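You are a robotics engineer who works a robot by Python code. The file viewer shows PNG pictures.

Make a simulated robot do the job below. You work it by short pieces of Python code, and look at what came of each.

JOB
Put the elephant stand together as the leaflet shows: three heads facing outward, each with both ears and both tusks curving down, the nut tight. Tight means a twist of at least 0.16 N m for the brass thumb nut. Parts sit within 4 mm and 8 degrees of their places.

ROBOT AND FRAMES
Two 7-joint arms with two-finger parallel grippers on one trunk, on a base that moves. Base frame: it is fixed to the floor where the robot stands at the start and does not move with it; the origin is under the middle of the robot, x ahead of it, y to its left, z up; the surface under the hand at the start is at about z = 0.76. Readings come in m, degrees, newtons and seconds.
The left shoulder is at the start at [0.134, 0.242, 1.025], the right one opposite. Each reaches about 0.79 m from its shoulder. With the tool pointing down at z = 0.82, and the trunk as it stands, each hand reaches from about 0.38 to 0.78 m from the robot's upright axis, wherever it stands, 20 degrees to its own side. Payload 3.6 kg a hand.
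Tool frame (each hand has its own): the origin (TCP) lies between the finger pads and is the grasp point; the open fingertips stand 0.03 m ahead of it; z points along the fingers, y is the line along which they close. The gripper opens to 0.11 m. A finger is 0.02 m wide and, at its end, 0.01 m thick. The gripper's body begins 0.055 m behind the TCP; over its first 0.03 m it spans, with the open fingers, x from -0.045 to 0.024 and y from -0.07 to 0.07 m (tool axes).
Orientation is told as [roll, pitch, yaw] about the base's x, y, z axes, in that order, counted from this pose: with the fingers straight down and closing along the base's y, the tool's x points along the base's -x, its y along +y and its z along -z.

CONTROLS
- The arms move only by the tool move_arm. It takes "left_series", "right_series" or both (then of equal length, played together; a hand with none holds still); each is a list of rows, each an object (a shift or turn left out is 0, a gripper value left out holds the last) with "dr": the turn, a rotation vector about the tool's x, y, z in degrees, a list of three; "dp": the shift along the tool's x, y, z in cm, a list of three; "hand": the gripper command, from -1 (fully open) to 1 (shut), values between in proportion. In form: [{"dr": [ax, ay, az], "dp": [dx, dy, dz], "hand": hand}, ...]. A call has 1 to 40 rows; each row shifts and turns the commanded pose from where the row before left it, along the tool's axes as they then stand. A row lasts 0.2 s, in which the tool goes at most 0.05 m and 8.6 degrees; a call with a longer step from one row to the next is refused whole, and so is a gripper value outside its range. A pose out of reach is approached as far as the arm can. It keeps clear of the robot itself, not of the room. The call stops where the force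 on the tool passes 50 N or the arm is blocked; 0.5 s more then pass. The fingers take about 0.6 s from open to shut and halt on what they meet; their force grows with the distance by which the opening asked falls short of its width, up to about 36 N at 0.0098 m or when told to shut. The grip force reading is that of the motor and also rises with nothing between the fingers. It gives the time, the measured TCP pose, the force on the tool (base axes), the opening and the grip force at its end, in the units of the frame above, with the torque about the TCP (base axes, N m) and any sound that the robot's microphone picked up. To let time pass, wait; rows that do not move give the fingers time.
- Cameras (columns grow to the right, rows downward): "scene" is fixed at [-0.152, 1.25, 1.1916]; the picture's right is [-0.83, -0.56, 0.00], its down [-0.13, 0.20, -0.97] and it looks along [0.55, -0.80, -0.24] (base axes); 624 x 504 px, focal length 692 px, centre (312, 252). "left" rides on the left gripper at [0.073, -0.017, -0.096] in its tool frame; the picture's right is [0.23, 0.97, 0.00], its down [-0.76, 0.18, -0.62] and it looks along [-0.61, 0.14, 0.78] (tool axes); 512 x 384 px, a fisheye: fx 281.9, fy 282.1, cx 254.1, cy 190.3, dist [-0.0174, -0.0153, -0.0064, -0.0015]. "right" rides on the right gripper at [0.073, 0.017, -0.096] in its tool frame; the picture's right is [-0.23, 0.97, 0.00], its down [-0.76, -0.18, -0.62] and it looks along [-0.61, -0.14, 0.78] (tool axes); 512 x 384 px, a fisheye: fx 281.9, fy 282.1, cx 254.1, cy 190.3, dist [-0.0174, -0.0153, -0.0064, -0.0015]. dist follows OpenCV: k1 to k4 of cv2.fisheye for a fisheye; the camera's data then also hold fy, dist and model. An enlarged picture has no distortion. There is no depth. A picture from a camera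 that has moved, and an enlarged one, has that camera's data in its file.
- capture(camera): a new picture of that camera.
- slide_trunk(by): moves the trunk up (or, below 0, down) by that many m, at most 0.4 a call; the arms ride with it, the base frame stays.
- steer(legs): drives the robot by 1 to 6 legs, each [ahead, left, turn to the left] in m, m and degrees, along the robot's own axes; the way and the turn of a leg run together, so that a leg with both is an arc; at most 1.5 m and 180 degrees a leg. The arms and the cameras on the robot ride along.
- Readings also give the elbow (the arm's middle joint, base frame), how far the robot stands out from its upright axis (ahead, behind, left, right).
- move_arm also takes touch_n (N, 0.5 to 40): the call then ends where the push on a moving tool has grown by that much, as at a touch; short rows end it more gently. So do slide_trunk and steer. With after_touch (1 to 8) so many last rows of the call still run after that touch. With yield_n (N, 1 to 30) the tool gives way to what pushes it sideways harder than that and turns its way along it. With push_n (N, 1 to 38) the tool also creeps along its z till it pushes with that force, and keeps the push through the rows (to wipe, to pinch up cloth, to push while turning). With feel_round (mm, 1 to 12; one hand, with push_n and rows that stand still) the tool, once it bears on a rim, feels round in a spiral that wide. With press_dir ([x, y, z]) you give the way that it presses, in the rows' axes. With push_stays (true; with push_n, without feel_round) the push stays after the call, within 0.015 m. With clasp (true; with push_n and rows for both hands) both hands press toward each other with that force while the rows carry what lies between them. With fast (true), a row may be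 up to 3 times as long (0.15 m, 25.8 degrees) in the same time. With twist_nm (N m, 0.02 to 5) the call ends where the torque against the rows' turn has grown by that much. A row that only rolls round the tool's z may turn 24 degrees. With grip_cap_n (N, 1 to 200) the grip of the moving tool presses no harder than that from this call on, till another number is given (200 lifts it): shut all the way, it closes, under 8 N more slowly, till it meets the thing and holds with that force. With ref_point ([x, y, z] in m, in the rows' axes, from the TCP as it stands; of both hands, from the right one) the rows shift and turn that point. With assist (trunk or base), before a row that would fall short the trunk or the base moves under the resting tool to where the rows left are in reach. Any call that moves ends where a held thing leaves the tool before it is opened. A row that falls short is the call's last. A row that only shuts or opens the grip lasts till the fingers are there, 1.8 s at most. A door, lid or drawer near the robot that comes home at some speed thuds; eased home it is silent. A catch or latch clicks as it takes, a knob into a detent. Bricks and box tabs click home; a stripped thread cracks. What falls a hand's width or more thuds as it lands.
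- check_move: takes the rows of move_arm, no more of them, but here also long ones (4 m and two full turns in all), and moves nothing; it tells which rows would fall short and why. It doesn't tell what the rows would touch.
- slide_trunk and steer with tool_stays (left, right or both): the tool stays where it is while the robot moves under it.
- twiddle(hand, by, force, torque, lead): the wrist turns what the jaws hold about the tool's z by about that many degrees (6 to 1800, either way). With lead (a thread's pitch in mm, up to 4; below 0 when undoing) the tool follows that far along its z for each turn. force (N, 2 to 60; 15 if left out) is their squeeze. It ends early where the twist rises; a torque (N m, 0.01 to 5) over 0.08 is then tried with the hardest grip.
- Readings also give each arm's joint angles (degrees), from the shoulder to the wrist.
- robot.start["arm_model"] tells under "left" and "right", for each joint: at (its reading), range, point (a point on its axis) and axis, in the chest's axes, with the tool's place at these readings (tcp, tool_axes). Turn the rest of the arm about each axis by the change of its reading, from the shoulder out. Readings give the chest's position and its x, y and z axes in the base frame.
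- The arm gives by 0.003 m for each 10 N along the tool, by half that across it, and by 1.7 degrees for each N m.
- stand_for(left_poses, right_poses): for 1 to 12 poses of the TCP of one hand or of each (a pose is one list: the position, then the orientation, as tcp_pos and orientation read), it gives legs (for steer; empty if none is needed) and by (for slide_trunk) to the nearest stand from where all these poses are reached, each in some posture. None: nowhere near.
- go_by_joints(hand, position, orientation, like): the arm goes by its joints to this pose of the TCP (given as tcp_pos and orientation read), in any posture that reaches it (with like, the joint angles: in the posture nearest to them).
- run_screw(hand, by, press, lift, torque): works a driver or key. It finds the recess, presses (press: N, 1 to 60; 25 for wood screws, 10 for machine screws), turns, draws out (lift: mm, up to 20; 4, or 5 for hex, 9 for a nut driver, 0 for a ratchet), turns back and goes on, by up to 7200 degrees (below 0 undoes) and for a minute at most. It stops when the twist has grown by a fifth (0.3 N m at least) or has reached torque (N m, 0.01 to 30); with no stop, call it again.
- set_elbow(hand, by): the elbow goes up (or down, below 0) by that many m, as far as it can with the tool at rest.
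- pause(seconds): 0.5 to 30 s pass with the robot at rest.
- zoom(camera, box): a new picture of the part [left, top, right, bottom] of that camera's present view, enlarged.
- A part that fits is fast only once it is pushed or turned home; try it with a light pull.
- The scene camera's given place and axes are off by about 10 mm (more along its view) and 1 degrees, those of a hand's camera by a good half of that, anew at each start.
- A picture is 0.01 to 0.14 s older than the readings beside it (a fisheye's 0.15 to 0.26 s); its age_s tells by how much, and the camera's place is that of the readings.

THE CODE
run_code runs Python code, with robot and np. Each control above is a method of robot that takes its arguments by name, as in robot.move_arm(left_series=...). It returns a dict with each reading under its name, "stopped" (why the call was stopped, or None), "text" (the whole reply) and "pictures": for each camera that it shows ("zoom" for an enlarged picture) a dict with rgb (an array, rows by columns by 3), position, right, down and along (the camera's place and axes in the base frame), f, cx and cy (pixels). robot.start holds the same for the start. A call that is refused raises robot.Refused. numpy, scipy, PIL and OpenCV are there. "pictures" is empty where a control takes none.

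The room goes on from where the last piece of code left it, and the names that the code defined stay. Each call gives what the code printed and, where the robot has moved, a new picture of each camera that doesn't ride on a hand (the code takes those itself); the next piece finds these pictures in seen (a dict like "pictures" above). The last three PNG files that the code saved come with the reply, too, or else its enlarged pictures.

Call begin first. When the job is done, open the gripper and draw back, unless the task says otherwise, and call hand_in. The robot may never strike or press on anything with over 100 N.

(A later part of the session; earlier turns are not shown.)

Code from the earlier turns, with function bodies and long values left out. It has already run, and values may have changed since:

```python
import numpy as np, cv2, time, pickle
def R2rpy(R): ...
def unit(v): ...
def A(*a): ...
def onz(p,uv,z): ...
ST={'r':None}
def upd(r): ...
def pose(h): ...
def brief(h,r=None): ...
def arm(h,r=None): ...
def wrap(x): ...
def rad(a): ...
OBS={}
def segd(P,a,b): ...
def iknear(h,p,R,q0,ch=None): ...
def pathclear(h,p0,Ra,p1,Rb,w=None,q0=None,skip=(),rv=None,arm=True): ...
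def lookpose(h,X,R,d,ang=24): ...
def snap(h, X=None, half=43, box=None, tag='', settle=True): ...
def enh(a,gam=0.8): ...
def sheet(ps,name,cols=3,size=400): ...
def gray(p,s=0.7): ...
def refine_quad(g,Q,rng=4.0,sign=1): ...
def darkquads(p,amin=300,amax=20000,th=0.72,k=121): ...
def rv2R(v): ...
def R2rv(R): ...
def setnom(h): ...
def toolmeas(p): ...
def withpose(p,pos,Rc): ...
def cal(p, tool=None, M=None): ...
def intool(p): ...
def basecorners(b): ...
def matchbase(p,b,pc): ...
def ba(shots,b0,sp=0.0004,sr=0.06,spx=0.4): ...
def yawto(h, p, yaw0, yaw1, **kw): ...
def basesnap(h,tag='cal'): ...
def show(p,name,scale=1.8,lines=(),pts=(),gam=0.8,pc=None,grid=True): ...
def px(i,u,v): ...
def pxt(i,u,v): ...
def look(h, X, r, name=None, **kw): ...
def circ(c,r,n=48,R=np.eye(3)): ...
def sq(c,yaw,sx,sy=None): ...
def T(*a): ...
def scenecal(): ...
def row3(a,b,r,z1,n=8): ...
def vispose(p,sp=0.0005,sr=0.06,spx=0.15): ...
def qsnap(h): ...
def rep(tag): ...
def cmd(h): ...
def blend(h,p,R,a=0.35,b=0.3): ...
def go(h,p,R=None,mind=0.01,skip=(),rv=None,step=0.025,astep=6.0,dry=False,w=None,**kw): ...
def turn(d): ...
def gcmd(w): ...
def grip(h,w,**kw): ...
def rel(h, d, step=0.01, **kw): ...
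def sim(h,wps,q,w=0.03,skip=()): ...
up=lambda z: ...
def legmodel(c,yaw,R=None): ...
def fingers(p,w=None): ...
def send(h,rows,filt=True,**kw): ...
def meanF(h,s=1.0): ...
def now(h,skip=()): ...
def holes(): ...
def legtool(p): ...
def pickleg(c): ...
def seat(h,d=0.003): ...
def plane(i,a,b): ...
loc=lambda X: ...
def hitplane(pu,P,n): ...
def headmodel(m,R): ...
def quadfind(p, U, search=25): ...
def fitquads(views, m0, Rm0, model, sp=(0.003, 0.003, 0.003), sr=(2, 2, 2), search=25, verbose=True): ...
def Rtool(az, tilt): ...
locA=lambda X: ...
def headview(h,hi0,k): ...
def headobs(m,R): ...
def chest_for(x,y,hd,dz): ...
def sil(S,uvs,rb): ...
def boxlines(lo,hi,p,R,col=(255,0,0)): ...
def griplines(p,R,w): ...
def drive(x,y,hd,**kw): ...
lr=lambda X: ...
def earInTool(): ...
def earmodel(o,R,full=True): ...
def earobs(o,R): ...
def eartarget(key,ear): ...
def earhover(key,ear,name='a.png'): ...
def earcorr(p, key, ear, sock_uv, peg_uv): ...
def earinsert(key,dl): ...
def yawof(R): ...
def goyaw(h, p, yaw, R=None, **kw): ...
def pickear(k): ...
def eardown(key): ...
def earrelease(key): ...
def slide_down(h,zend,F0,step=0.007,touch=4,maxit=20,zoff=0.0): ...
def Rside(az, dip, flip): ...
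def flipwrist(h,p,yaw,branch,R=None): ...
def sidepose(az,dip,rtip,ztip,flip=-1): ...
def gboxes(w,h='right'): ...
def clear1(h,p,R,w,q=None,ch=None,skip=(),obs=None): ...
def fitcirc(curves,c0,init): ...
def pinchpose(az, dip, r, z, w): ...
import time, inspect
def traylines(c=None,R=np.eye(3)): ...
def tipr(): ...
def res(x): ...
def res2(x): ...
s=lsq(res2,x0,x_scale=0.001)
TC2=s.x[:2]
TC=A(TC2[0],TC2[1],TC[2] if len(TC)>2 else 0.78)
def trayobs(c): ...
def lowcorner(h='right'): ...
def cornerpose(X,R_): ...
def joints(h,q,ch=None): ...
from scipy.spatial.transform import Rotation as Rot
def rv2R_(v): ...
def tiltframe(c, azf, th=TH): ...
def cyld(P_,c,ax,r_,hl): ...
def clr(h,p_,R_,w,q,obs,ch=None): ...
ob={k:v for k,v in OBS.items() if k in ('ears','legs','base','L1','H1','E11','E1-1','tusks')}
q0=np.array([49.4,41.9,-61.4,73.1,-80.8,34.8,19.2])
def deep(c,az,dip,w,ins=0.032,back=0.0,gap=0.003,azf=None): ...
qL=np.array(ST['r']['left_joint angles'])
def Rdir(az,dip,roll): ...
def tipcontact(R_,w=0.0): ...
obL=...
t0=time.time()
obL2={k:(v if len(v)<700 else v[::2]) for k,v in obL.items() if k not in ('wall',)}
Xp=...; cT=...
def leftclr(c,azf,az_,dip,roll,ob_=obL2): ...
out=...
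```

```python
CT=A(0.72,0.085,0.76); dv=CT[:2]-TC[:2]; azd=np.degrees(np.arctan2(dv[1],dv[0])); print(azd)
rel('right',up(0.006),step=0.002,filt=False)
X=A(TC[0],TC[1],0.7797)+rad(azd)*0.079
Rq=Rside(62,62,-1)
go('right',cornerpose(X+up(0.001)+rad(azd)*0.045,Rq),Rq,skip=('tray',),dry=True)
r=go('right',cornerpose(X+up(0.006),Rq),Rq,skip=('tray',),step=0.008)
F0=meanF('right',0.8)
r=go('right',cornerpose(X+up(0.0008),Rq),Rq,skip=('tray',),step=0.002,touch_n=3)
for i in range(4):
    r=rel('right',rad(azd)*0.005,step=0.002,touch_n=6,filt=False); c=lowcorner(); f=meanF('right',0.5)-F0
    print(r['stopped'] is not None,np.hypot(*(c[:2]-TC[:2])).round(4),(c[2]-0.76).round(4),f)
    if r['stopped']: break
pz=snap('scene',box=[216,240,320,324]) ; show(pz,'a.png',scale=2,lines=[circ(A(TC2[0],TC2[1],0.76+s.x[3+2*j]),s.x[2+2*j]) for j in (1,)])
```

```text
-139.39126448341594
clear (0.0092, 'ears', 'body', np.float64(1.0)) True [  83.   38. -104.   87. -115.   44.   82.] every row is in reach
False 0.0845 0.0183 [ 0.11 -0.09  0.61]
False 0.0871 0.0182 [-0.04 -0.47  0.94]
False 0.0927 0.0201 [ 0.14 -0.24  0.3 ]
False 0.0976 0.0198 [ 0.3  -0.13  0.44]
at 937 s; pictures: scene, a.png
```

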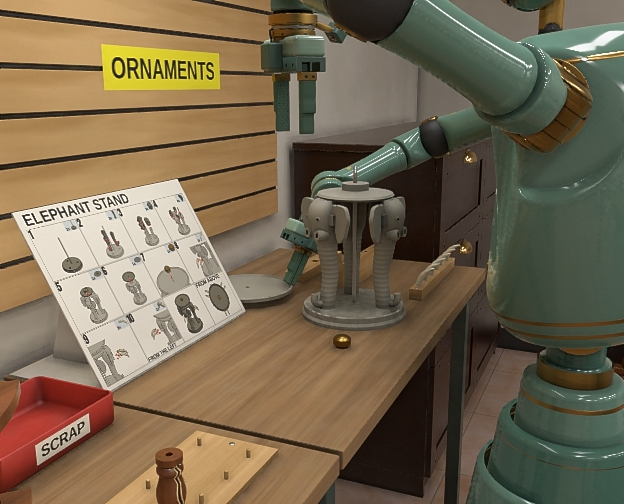

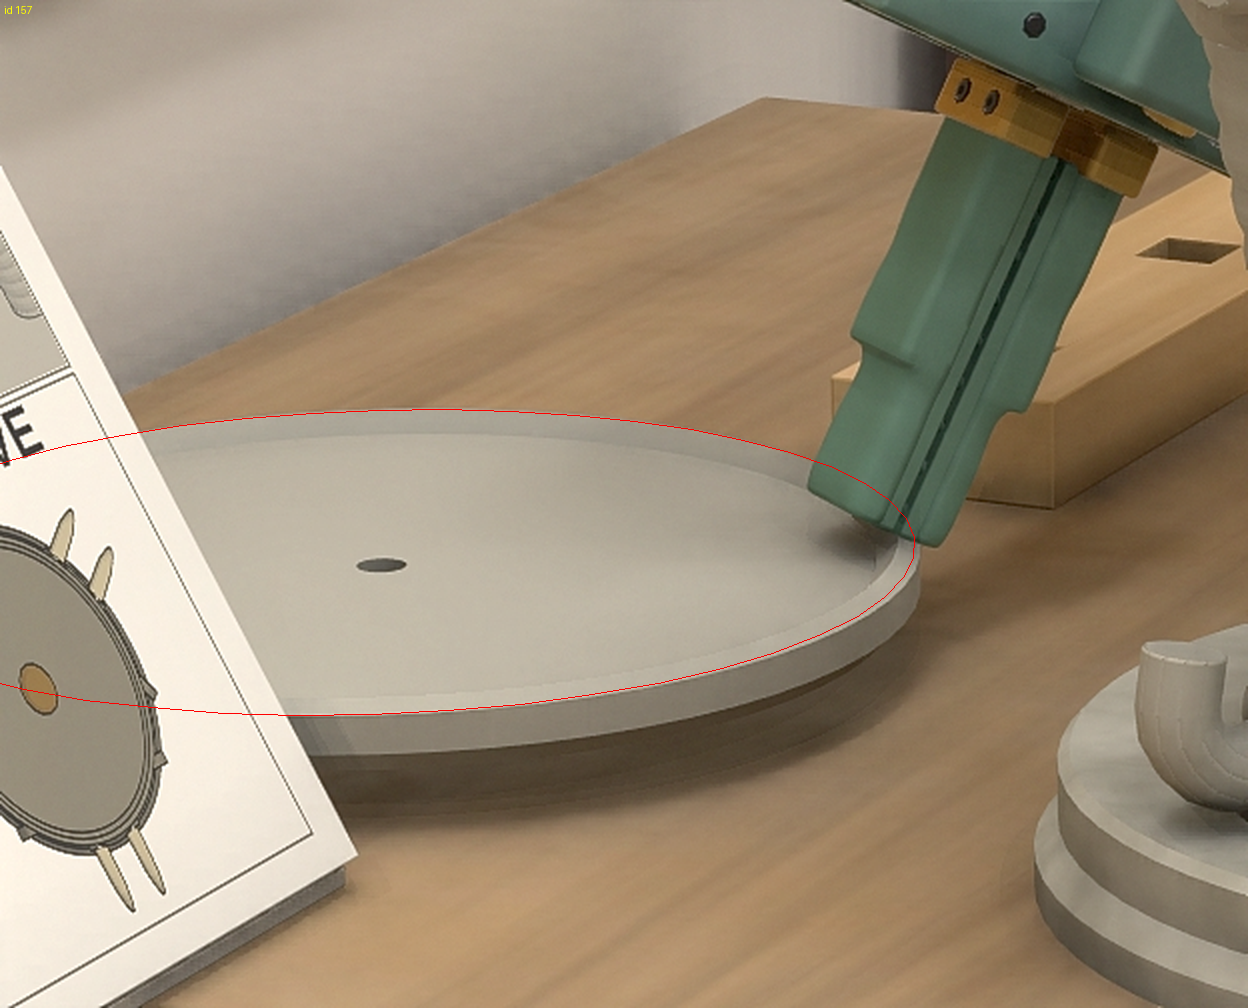

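```python
rel('right',up(0.008),step=0.002,filt=False)
X=A(TC[0],TC[1],0.7797)+rad(azd)*0.038
r=go('right',cornerpose(X+up(0.007),Rq),Rq,skip=('tray',),step=0.012)
F0=meanF('right',0.8)
r=rel('right',up(-0.012),step=0.001,touch_n=3,filt=False)
r=rel('right',up(-0.003),step=0.001,filt=False); c=lowcorner(); print(np.hypot(*(c[:2]-TC[:2])).round(4),(c[2]-0.76).round(4),meanF('right',0.5)-F0)
for i in range(3):
    r=rel('right',rad(azd)*0.005,step=0.0015,filt=False); c=lowcorner(); f=meanF('right',0.5)-F0
    print(r['stopped'] is not None,np.hypot(*(c[:2]-TC[:2])).round(4),(c[2]-0.76).round(4),f)
    if r['stopped']: break
pz=snap('scene',box=[216,240,320,324]) ; show(pz,'a.png',scale=2,lines=[circ(A(TC2[0],TC2[1],0.76+s.x[3+2*j]),s.x[2+2*j]) for j in (1,)])
```

```text
touch: stopped in row 12 (right han
0.0367 0.0191 [-0.33 -0.4   5.15]
False 0.0407 0.0194 [0.67 2.23 4.99]
False 0.0455 0.0195 [0.65 2.37 4.61]
False 0.0507 0.0201 [1.28 1.46 5.05]
at 953 s; pictures: scene, a.png
```

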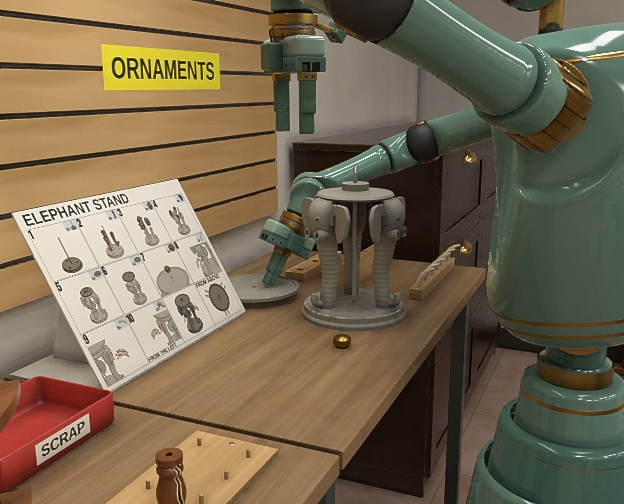

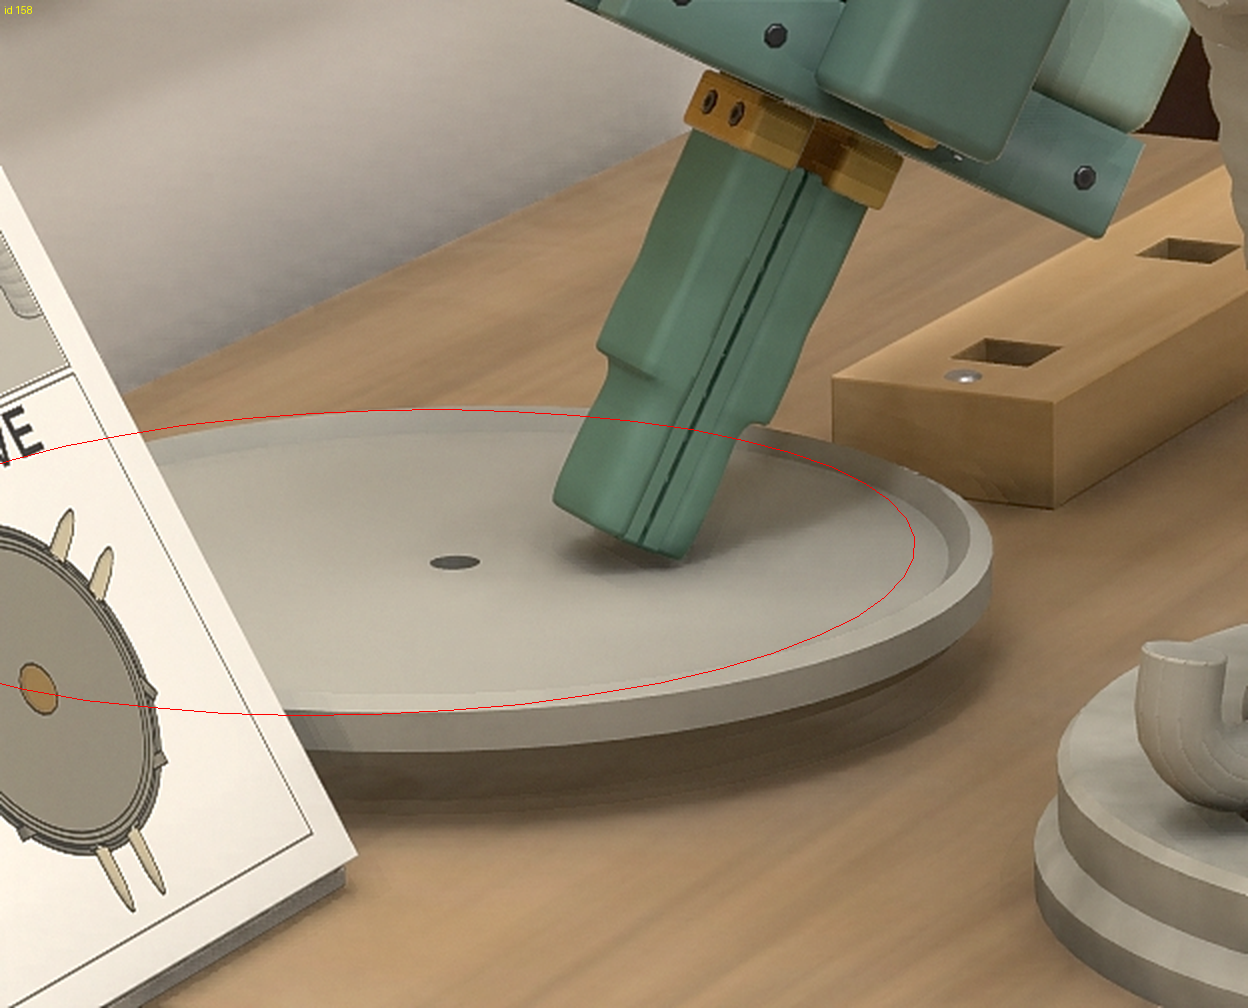

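```python
for i in range(3):
    r=rel('right',rad(azd)*0.0078,step=0.0015,filt=False); c=lowcorner(); f=meanF('right',0.5)-F0
    print(r['stopped'] is not None,np.hypot(*(c[:2]-TC[:2])).round(4),(c[2]-0.76).round(4),f)
rel('right',up(0.02),step=0.002,filt=False)
OBS['tray']=trayobs(CT)
Rv=Rside(80,35,-1); pv=A(CT[0],CT[1],0.86)-rad(80)*0.13
r=go('right',pv,Rv); grip('right',0.07,grip_cap_n=200); brief('right'); arm('right')
p=look('right',CT+up(0.02),0.03); show(p,'a.png',lines=[circ(CT+up(0.0197),0.0045)])
```

```text
False 0.0589 0.0196 [1.67 1.33 4.77]
False 0.0664 0.0195 [1.35 1.87 4.7 ]
False 0.0745 0.0198 [0.78 1.8  3.09]
right pos [ 0.6974 -0.0443  0.859 ] rpy [-54.5, -0.4, 170.2] F [0.0, 0.1, 0.0] T [0.03, -0.01, -0.01] w 0.0699 g 0.0 stop None
right q [64.3, 46.6, -72.2, 69.4, -68.0, 54.1, -0.8] elbow [0.4292, -0.3253, 1.0573] chest [0.1223, 0.0707, 1.1832]
at 966 s; pictures: scene, a.png
```

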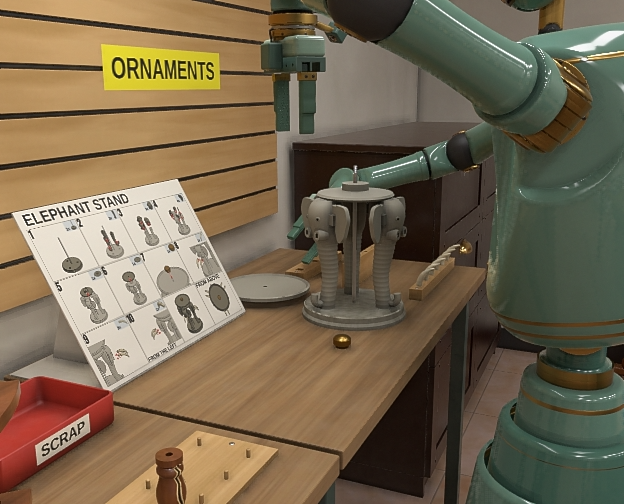

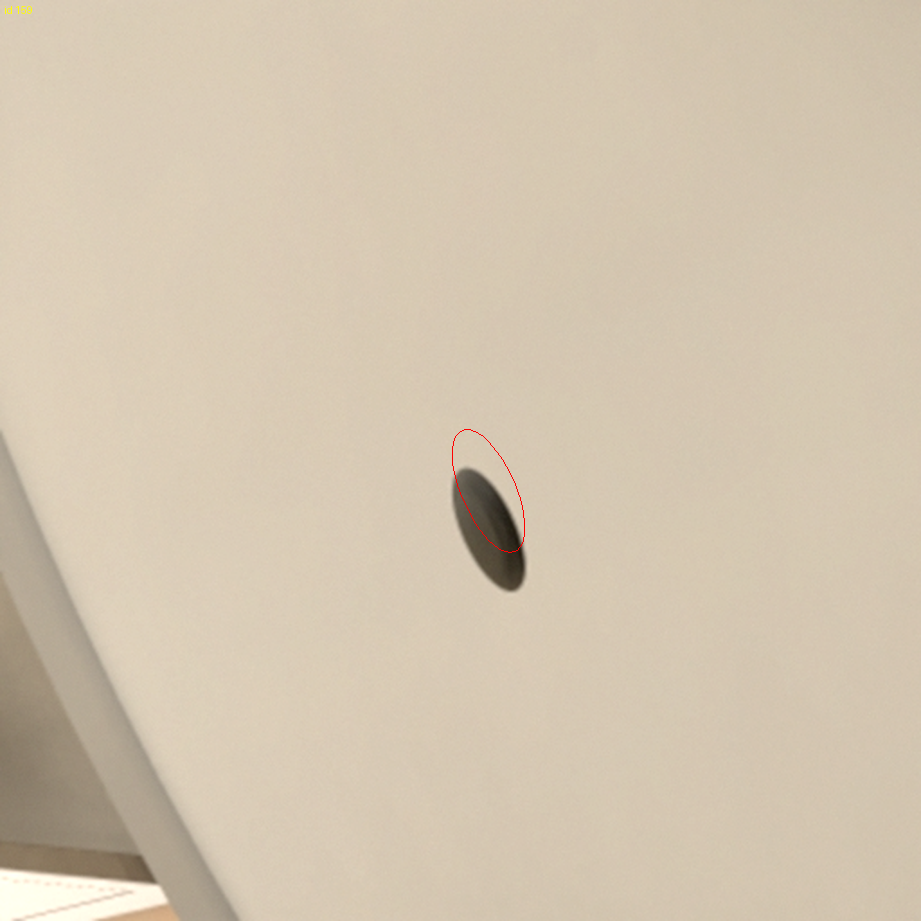

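```python
X=onz(*px(159,489,529),0.7797); print(X); CT=A(X[0],X[1],0.76); TC=X; OBS['tray']=trayobs(CT)
AZF=120; RLp=Rdir(-55,50,255); tcL=tipcontact(RLp)
XP=CT+rad(AZF)*0.082+up(0.0197); pLp=XP-tcL
print(pLp,R2rpy(RLp),RLp.round(2))
def pathclr(h,wps,q,w,obs,n=6,drop=()):
    p_,R_=pose(h); res=[]
    for (p2,R2) in wps:
        rv=Rot.from_matrix(R2@R_.T).as_rotvec(); m=(9,)
        for t in np.linspace(0,1,n+1)[1:]:
            pp=p_+(p2-p_)*t; RR_=rv2R_(rv*t)@R_; q2,_=iknear(h,pp,RR_,q)
            if q2 is None: m=(-1,'ik',t); break
            q=q2; c_=[a for a in clr(h,pp,RR_,w,q,obs) if (a[1],a[2][0].lower()) not in drop and a[1] not in drop]; m=min(m,c_[0]+(round(t,2),))
        print(p2.round(3),m,q.round(0)); p_,R_=p2,R2
qL=np.array(ST['r']['left_joint angles'])
obA={k:v for k,v in OBS.items() if k not in ('cabinet','legs','ears','tusks')}
wps=[(A(0.56,0.33,1.05),RLp),(pLp-RLp[:,2]*0.12+up(0.02),RLp),(pLp+up(0.012),RLp)]
pathclr('left',wps,qL,0.0,obA,drop=('tray',('table','f')))
```

```text
[0.7173 0.0871 0.7797]
[0.6644 0.1627 0.8113] [ 12.2529  38.3808 144.279 ] [[ 0.64 -0.68  0.37]
 [-0.46 -0.72 -0.53]
 [ 0.62  0.17 -0.77]]
[0.56 0.33 1.05] (0.1329, 'H2', 'f+', np.float64(1.0)) [  88.   53.  -73.  104. -102.   72.  -24.]
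[0.62  0.226 0.923] (0.0431, 'H2', 'body', np.float64(1.0)) [  81.   32.  -85.   88. -109.   54.  -14.]
[0.664 0.163 0.823] (0.0286, 'H2', 'body', np.float64(0.5)) [  71.   13.  -83.   61. -108.   47.  -25.]
at 966 s; pictures: none, as the robot has not moved
```

```python
grip('left',0.0,grip_cap_n=20)
r=go('left',*wps[0]); 
r=go('left',*wps[1],step=0.015); brief('left'); arm('left')
p=look('left',XP,0.12); show(p,'a.png',lines=[circ(CT+up(0.0218),0.098),circ(XP,0.004)])
```

```text
left pos [0.6213 0.2267 0.922 ] rpy [12.6, 38.0, 144.2] F [0.1, 0.5, 0.4] T [0.0, 0.02, 0.04] w 0.0 g 28.0 stop None
left q [84.0, 32.4, -88.9, 87.9, -105.6, 51.4, -13.9] elbow [0.3266, 0.5058, 1.1129] chest [0.1224, 0.0706, 1.1834]
at 977 s; pictures: scene, a.png
```

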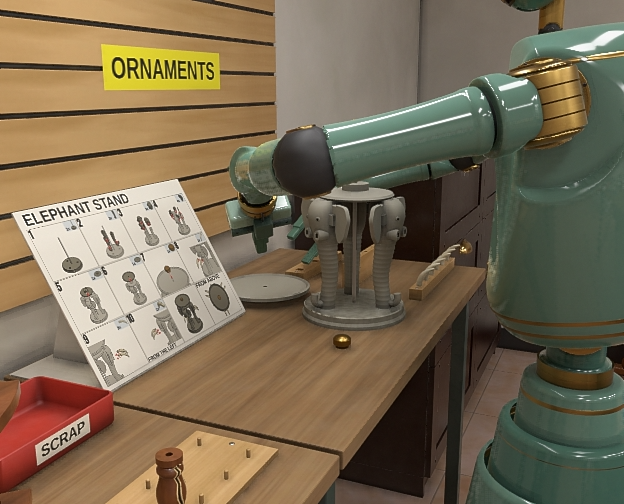

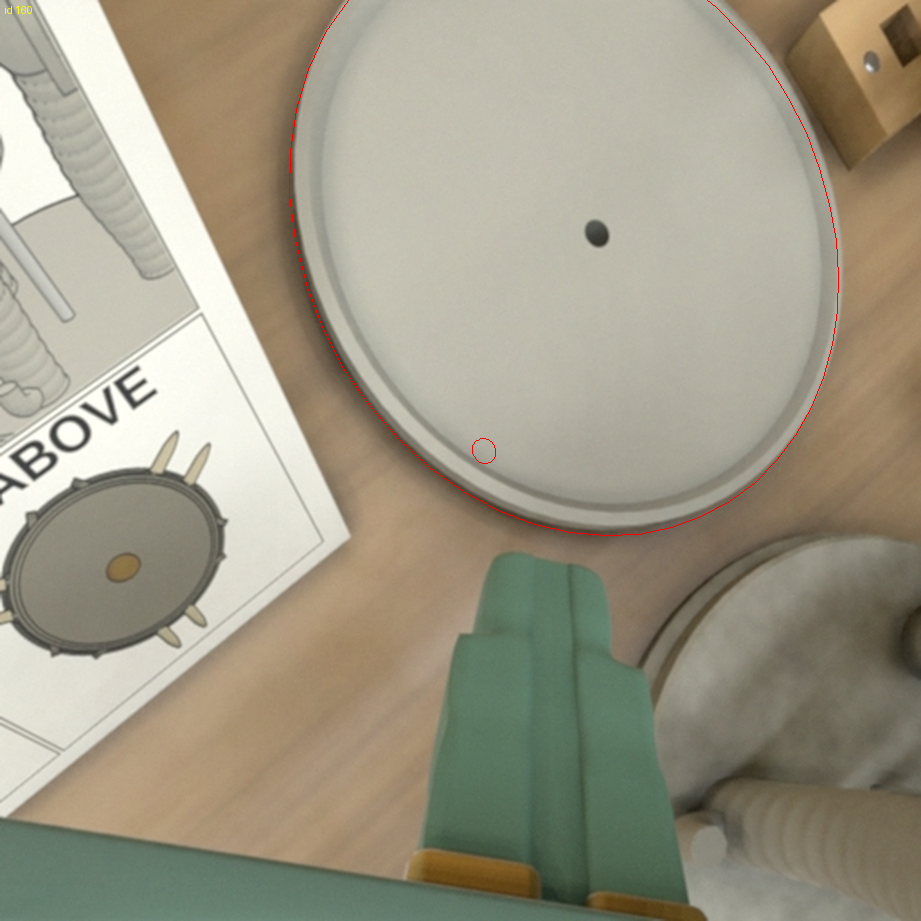

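```python
print(T((159,489,529),(160,597,233)), onz(*px(160,597,233),0.7797))
X=(onz(*px(160,597,233),0.7797)*2+onz(*px(159,489,529),0.7797))/3; CT=A(X[0],X[1],0.76); TC=X; OBS['tray']=trayobs(CT); print(CT)
XP=CT+rad(AZF)*0.082+up(0.0197); pLp=XP-tcL
r=go('left',pLp+up(0.012),RLp,step=0.01,skip=('tray','wrist2'),touch_n=5); brief('left'); arm('left')
pz=snap('scene',box=[190,170,350,310]); show(pz,'a.png',scale=1.6)
```

```text
[0.7185 0.0845 0.7811] err mm [0.7 0.7]
[0.7185 0.0845 0.7811] [0.7197 0.0836 0.7797]
[0.7189 0.0848 0.76  ]
left pos [0.6667 0.1611 0.8246] rpy [12.2, 38.7, 144.1] F [-0.4, 0.4, 0.0] T [0.02, -0.01, -0.03] w 0.0 g 27.6 stop None
left q [74.1, 12.9, -88.3, 60.3, -102.5, 43.6, -24.3] elbow [0.3604, 0.409, 1.054] chest [0.1224, 0.0706, 1.1834]
at 983 s; pictures: scene, a.png
```

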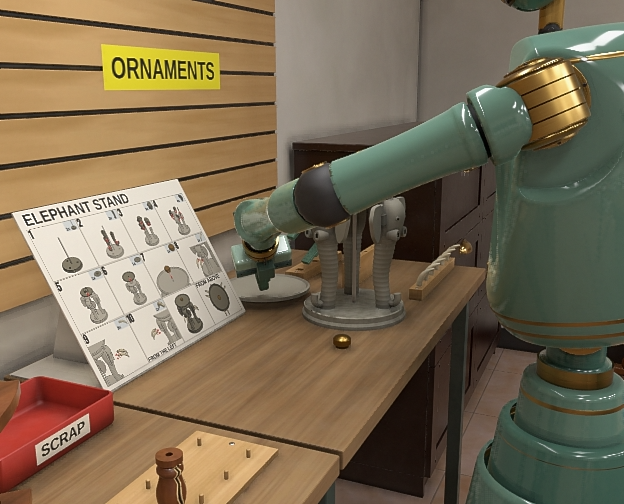

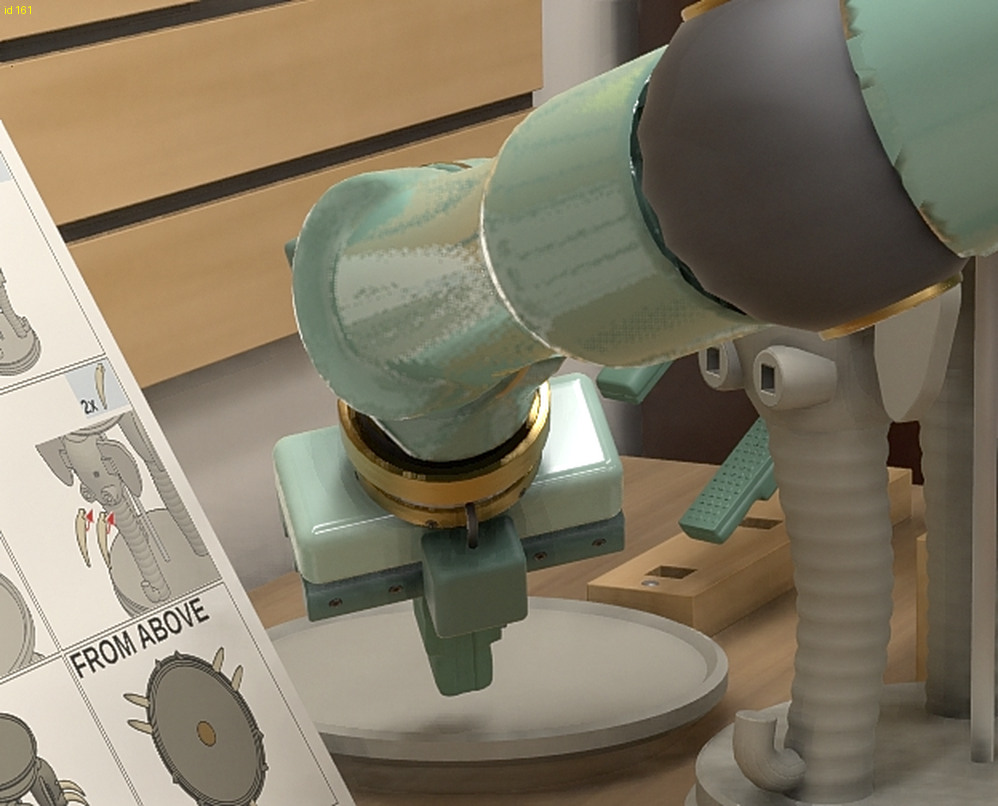

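```python
AZG,DG,WG=86,24,0.07
pg,Rg=deep(CT,AZG,DG,WG,back=0.052,azf=AZF)
qR=np.array(ST['r']['right_joint angles'])
pathclr('right',[(pg+up(0.015),Rg),(pg,Rg)],qR,WG,{k:OBS[k] for k in ('ears','legs','tray','base','H1','E11')})
r=go('right',pg,Rg,step=0.008,skip=('wrist2',),mind=0.006,touch_n=5); brief('right')
FL0=meanF('left',0.8)
r=rel('left',up(-0.018),step=0.001,touch_n=3,filt=False)
def ltip():
    p_,R_=pose('left'); c=p_+tcL; return round(float(np.hypot(*(c[:2]-CT[:2]))),4),round(float(c[2]-0.76),4)
print(ltip(),meanF('left',0.5)-FL0)
for i in range(8):
    d=up(-0.002)+rad(AZF)*(0.0012 if i>0 else 0.0)
    r=rel('left',d,step=0.001,touch_n=12,filt=False); f=meanF('left',0.5)-FL0
    print(r['stopped'] is not None,ltip(),f)
    if f[2]>11 or r['stopped']: break
o_,Rt_=tiltframe(CT,AZF)
def traylines(c,R=np.eye(3),prof=((0.0942,0.024),(0.098,0.0218),(0.098,0.0149),(0.094,0.011),(0.0045,0.0197),(0.05,0.0))):
    t=np.radians(np.arange(0,361,3))
    return [c+np.stack([r_*np.cos(t),r_*np.sin(t),h_+0*t],1)@R.T for r_,h_ in prof]
p=look('right',CT+up(0.03)-rad(AZG)*0.07,0.07); show(p,'a.png',lines=traylines(o_,Rt_))
```

```text
[ 0.707 -0.037  0.866] (0.0241, 'legs', 'f+', np.float64(0.17)) [ 62.  40. -65.  55. -60.  69. -24.]
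[ 0.707 -0.037  0.851] (0.0207, 'legs', 'f+', np.float64(1.0)) [ 60.  38. -64.  51. -61.  70. -27.]
right pos [ 0.7073 -0.0365  0.8506] rpy [-65.5, -0.2, 176.3] F [0.4, 0.3, 0.1] T [0.01, 0.03, 0.01] w 0.0699 g 0.0 stop None
touch: stopped in row 18 (left hand
(0.0838, 0.0179) [ 0.01 -0.58  0.5 ]
False (0.0843, 0.0175) [ 0.15 -0.46  4.6 ]
False (0.0857, 0.0184) [ 0.82 -1.36  7.8 ]
False (0.0864, 0.0156) [ 0.98 -0.58  7.64]
False (0.087, 0.0142) [-0.83  0.8   8.14]
False (0.0874, 0.0109) [ 1.49 -0.81  6.92]
False (0.0876, 0.0108) [ 2.24 -2.76  9.73]
False (0.088, 0.0107) [ 2.91 -3.66 15.05]
at 1002 s; pictures: scene, a.png
```

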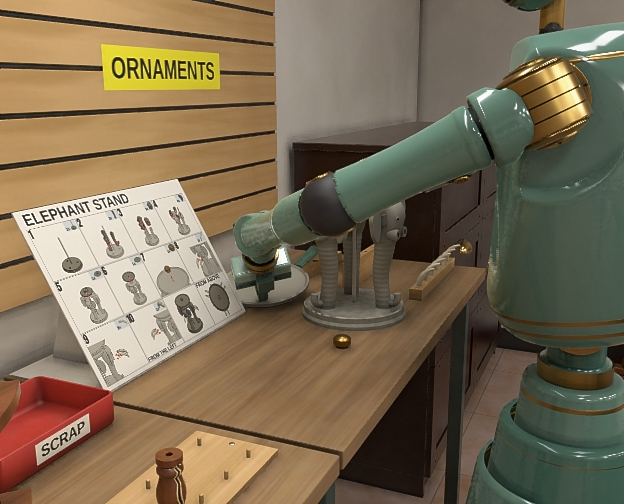

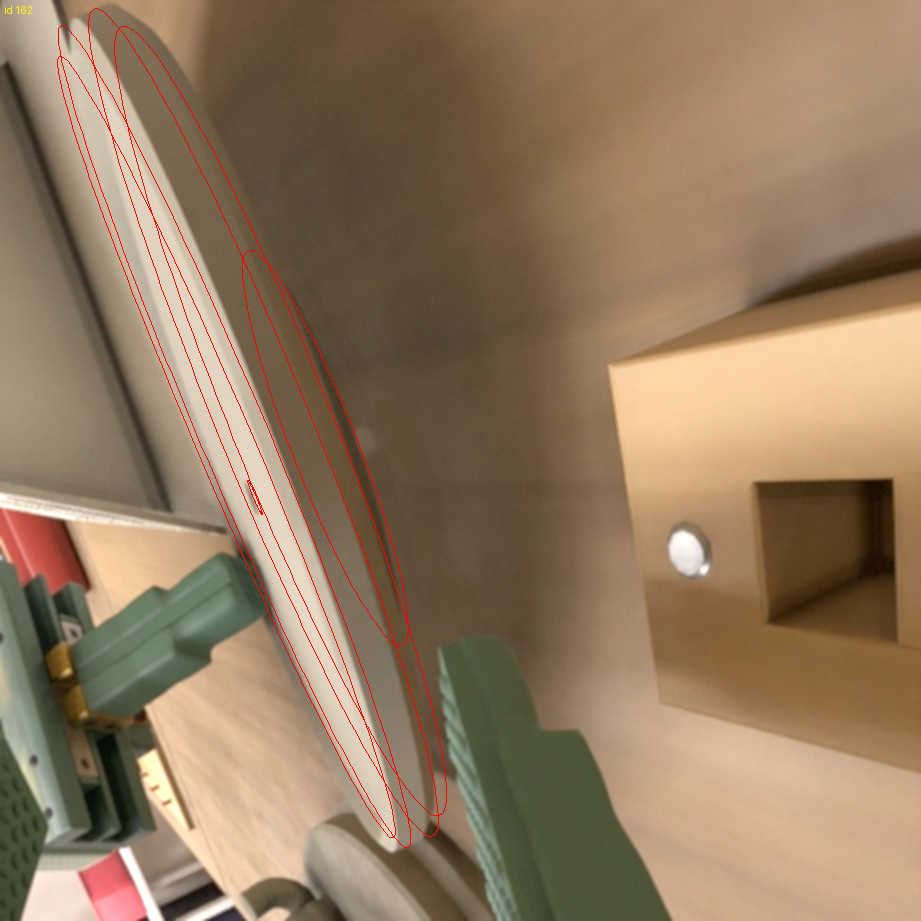

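```python
FR0=meanF('right',0.8)
pa,_=deep(CT,AZG,DG,WG,back=0.045,gap=0.006,azf=AZF)
pb,_=deep(CT,AZG,DG,WG,ins=0.034,gap=0.005,azf=AZF)
qR=np.array(ST['r']['right_joint angles'])
pathclr('right',[(pa,Rg),(pb,Rg)],qR,WG,{k:OBS[k] for k in ('ears','legs','base','H1','E11')})
r=go('right',pa,Rg,step=0.003,skip=('wrist2','tray'),mind=0.004,touch_n=3)
r=go('right',pb,Rg,step=0.003,skip=('wrist2','tray'),mind=0.004,touch_n=3); brief('right'); print(pose('right')[0]-pb, meanF('right',0.6)-FR0, meanF('left',0.5)-FL0)
p=look('right',CT+up(0.03)-rad(AZG)*0.07,0.06); show(p,'a.png',lines=traylines(o_,Rt_,((0.094,0.011),(0.05,0.0))))
```

```text
[ 0.707 -0.032  0.845] (0.0177, 'legs', 'f+', np.float64(1.0)) [ 60.  37. -64.  50. -61.  70. -28.]
[0.71  0.011 0.827] (0.0125, 'legs', 'F+', np.float64(0.33)) [ 61.  30. -66.  44. -59.  67. -28.]
right pos [0.7093 0.0098 0.825 ] rpy [-65.5, -0.2, 176.2] F [0.2, -0.2, 0.9] T [0.01, 0.01, -0.01] w 0.0699 g 0.0 stop None
[-0.0009 -0.0015 -0.0022] [-0.29  0.07 -0.07] [ 2.53 -4.32 14.9 ]
at 1011 s; pictures: scene, a.png
```

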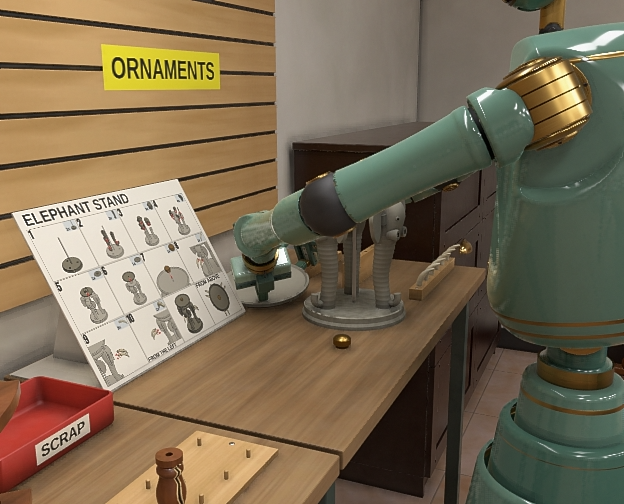

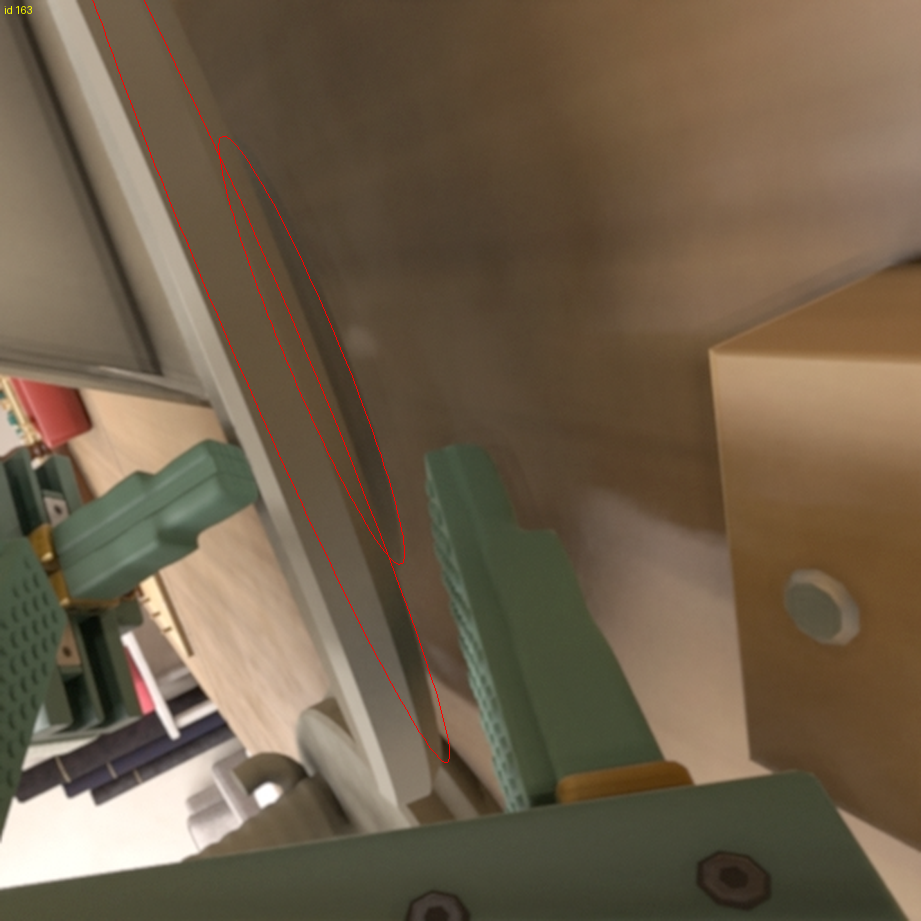

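```python
def Rplane(nT,az):
    z=rad(az)-nT*(rad(az)@nT)/nT[2]*0-up(1)*((rad(az)@nT)/nT[2]); z=unit(z); y=-nT; return np.stack([np.cross(y,z),y,z],1)
nT=unit(rad(115)*np.sin(np.radians(24))+up(np.cos(np.radians(24))))
Rg2=Rplane(nT,AZG); print(Rg2.round(3),Rg.round(3))
Et=A(0,WG/2,-0.003)
p_,R_=cmd('right'); E0=p_+R_@Et; print(E0)
E1_=E0+nT*0.013
pc_=E1_-Rg2@Et
qR=np.array(ST['r']['right_joint angles'])
pathclr('right',[(pc_,Rg2)],qR,WG,{k:OBS[k] for k in ('ears','legs','base','H1','E11')})
r=go('right',pc_,Rg2,step=0.0015,astep=1.0,skip=('wrist2','tray'),mind=0.003,touch_n=8); brief('right'); print(meanF('right',0.6)-FR0, meanF('left',0.5)-FL0)
p=look('right',CT+up(0.04)-rad(AZG)*0.07,0.06); show(p,'a.png',grid=False)
```

```text
[[ 0.983  0.172  0.065]
 [ 0.003 -0.369  0.93 ]
 [ 0.184 -0.914 -0.363]] [[ 0.998 -0.028  0.064]
 [-0.07  -0.406  0.911]
 [-0.    -0.914 -0.407]]
[ 0.7087 -0.0062  0.7957]
[0.701 0.014 0.838] (0.013, 'table', 'f+', np.float64(0.17)) [ 60.  33. -68.  50. -54.  64. -39.]
right pos [0.7    0.0125 0.8377] rpy [-68.2, 10.5, 179.8] F [0.4, -1.0, -3.4] T [0.02, 0.03, -0.01] w 0.0704 g 1.9 stop None
[ 0.84 -1.85 -2.58] [ 0.03 -1.97 16.  ]
at 1016 s; pictures: scene, a.png
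```

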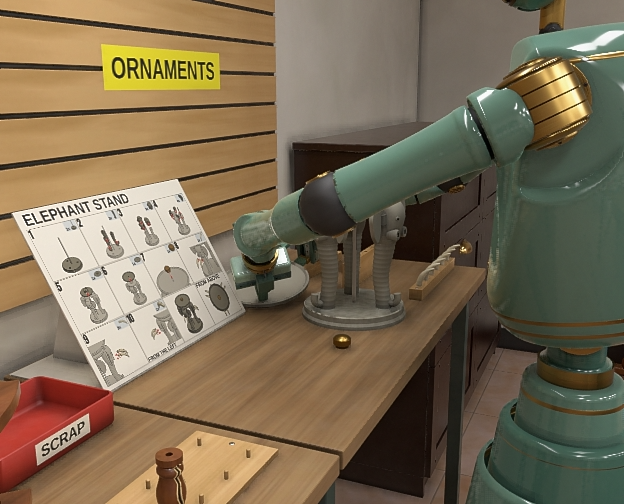

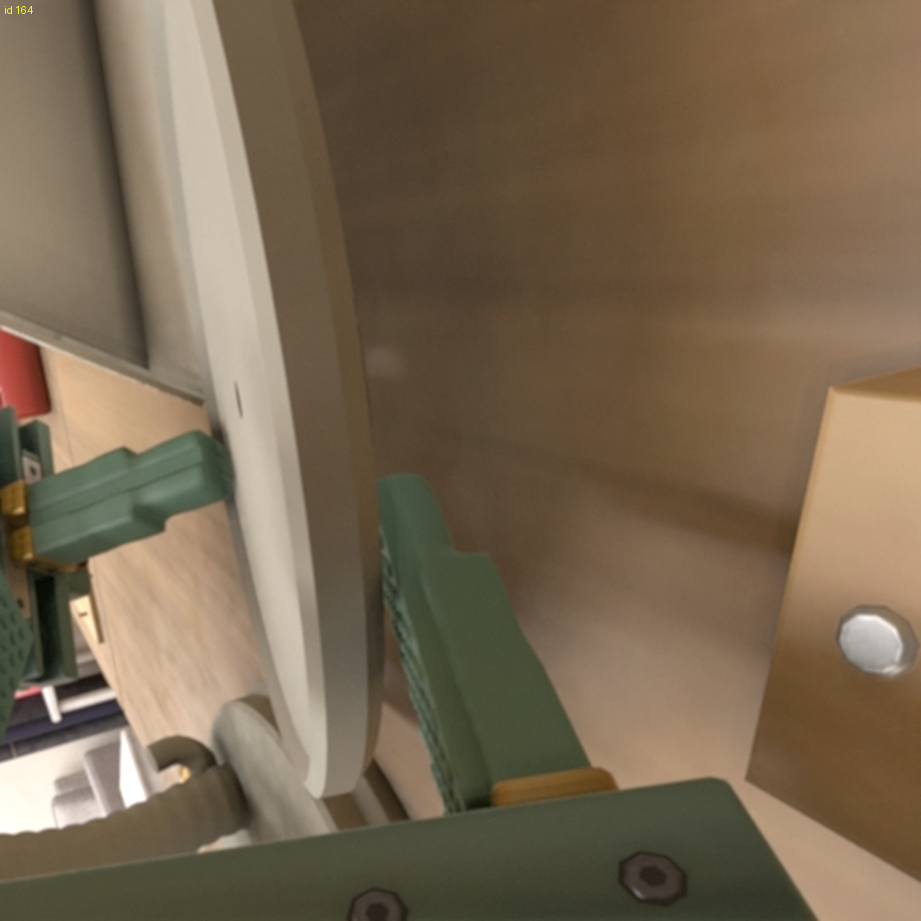

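```python
for w_ in (0.058,0.046,0.034,0.024,0.016):
    r=grip('right',w_); print(w_,ST['r']['right_gripper_width'],ST['r']['right_grasp_force'],meanF('right',0.5)-FR0, meanF('left',0.5)-FL0)
p=look('right',pose('right')[0]+Rg2[:,2]*0.03,0.06); show(p,'a.png',grid=False)
p=look('left',pose('right')[0],0.08); show(p,'b.png',grid=False)
```

```text
0.058 0.059 1.6 [ 0.49 -3.13 -2.75] [-0.26 -0.65 17.24]
0.046 0.0465 1.6 [ 0.65 -3.29 -2.58] [-1.38  0.86 18.66]
0.034 0.034 2.1 [ 1.07 -3.25 -2.78] [-2.37  1.97 19.24]
0.024 0.0248 1.8 [ 1.31 -3.47 -2.46] [-2.49  2.4  19.88]
0.016 0.0161 2.1 [ 0.62 -2.32 -3.55] [-3.35  3.2  20.66]
at 1025 s; pictures: scene, a.png, b.png
```

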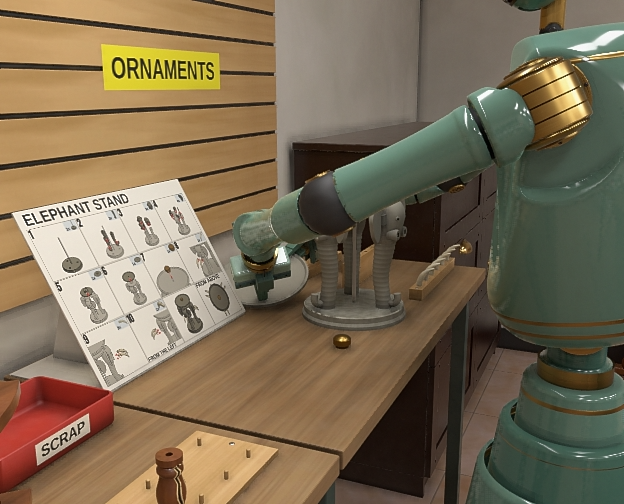

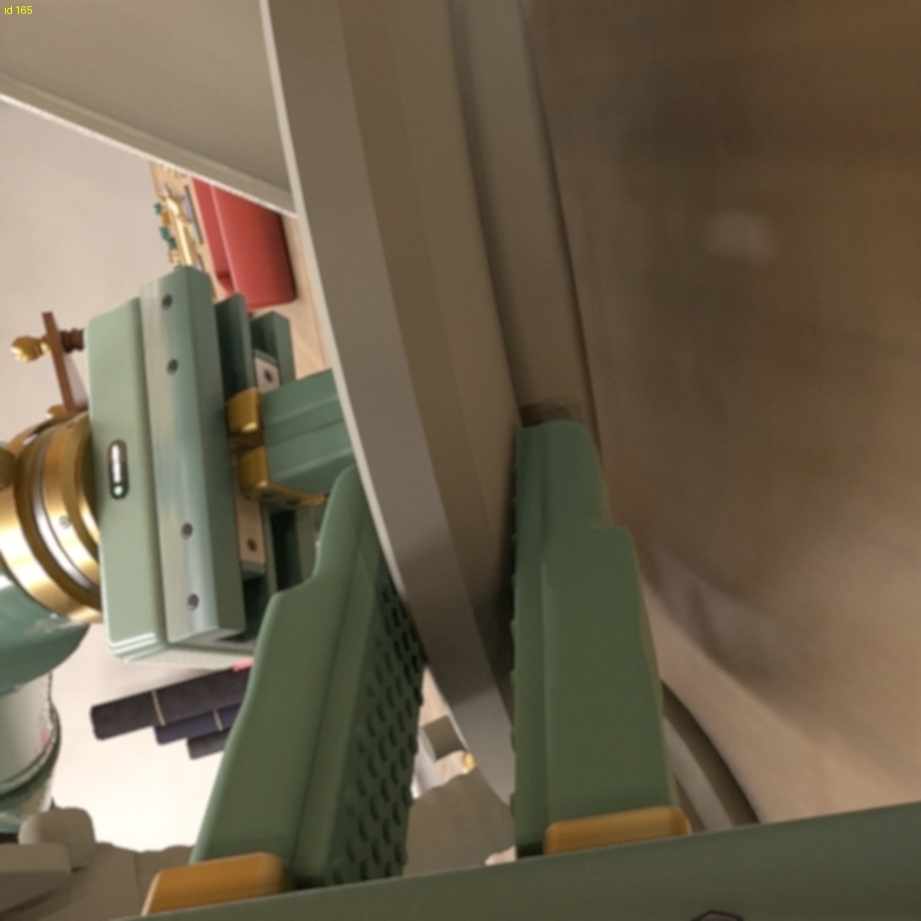

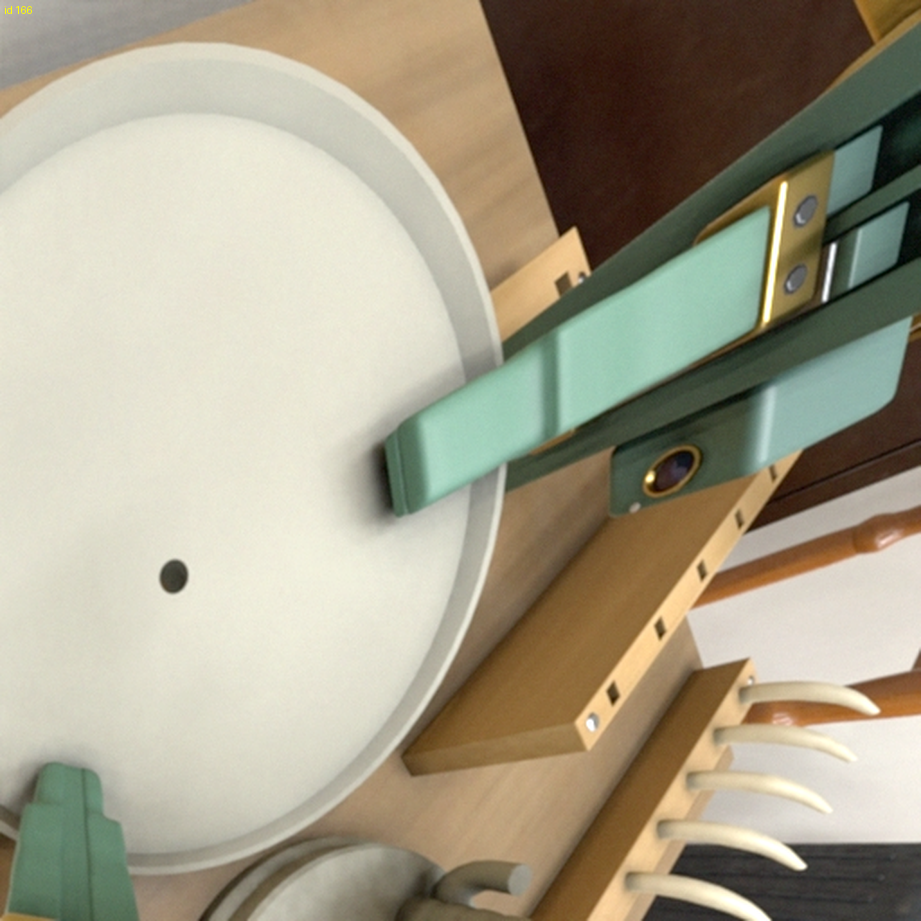

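```python
r=grip('right',0.010); print(ST['r']['right_gripper_width'],ST['r']['right_grasp_force'])
r=robot.move_arm(right_series=[{'hand':1.0},{},{}],grip_cap_n=200); upd(r); brief('right'); print(meanF('right',0.5)-FR0, meanF('left',0.5)-FL0)
r=rel('left',up(0.008),step=0.001,filt=False); print(meanF('right',0.5)-FR0, meanF('left',0.5)-FL0)
r=rel('left',up(0.012)-RLp[:,2]*0.03,step=0.005,filt=False); brief('right')
p=look('left',pose('right')[0]+Rg2[:,2]*0.05,0.08); show(p,'b.png',grid=False)
p=look('right',pose('right')[0]+Rg2[:,2]*0.03,0.06); show(p,'a.png',grid=False)
```

```text
0.0112 1.8
right pos [0.7012 0.0125 0.8374] rpy [-67.7, 10.3, -179.8] F [0.6, -2.5, 0.4] T [-0.26, 0.03, -0.05] w 0.0098 g 36.1 stop None
[ 0.81 -3.76  0.3 ] [-3.3   3.38 21.26]
[ 0.39 -3.49  0.6 ] [-1.49  2.5   2.11]
right pos [0.7012 0.0135 0.8372] rpy [-68.0, 10.2, -179.8] F [0.3, -0.6, 0.4] T [-0.19, 0.09, 0.03] w 0.0098 g 36.4 stop None
at 1034 s; pictures: scene, b.png, a.png
```

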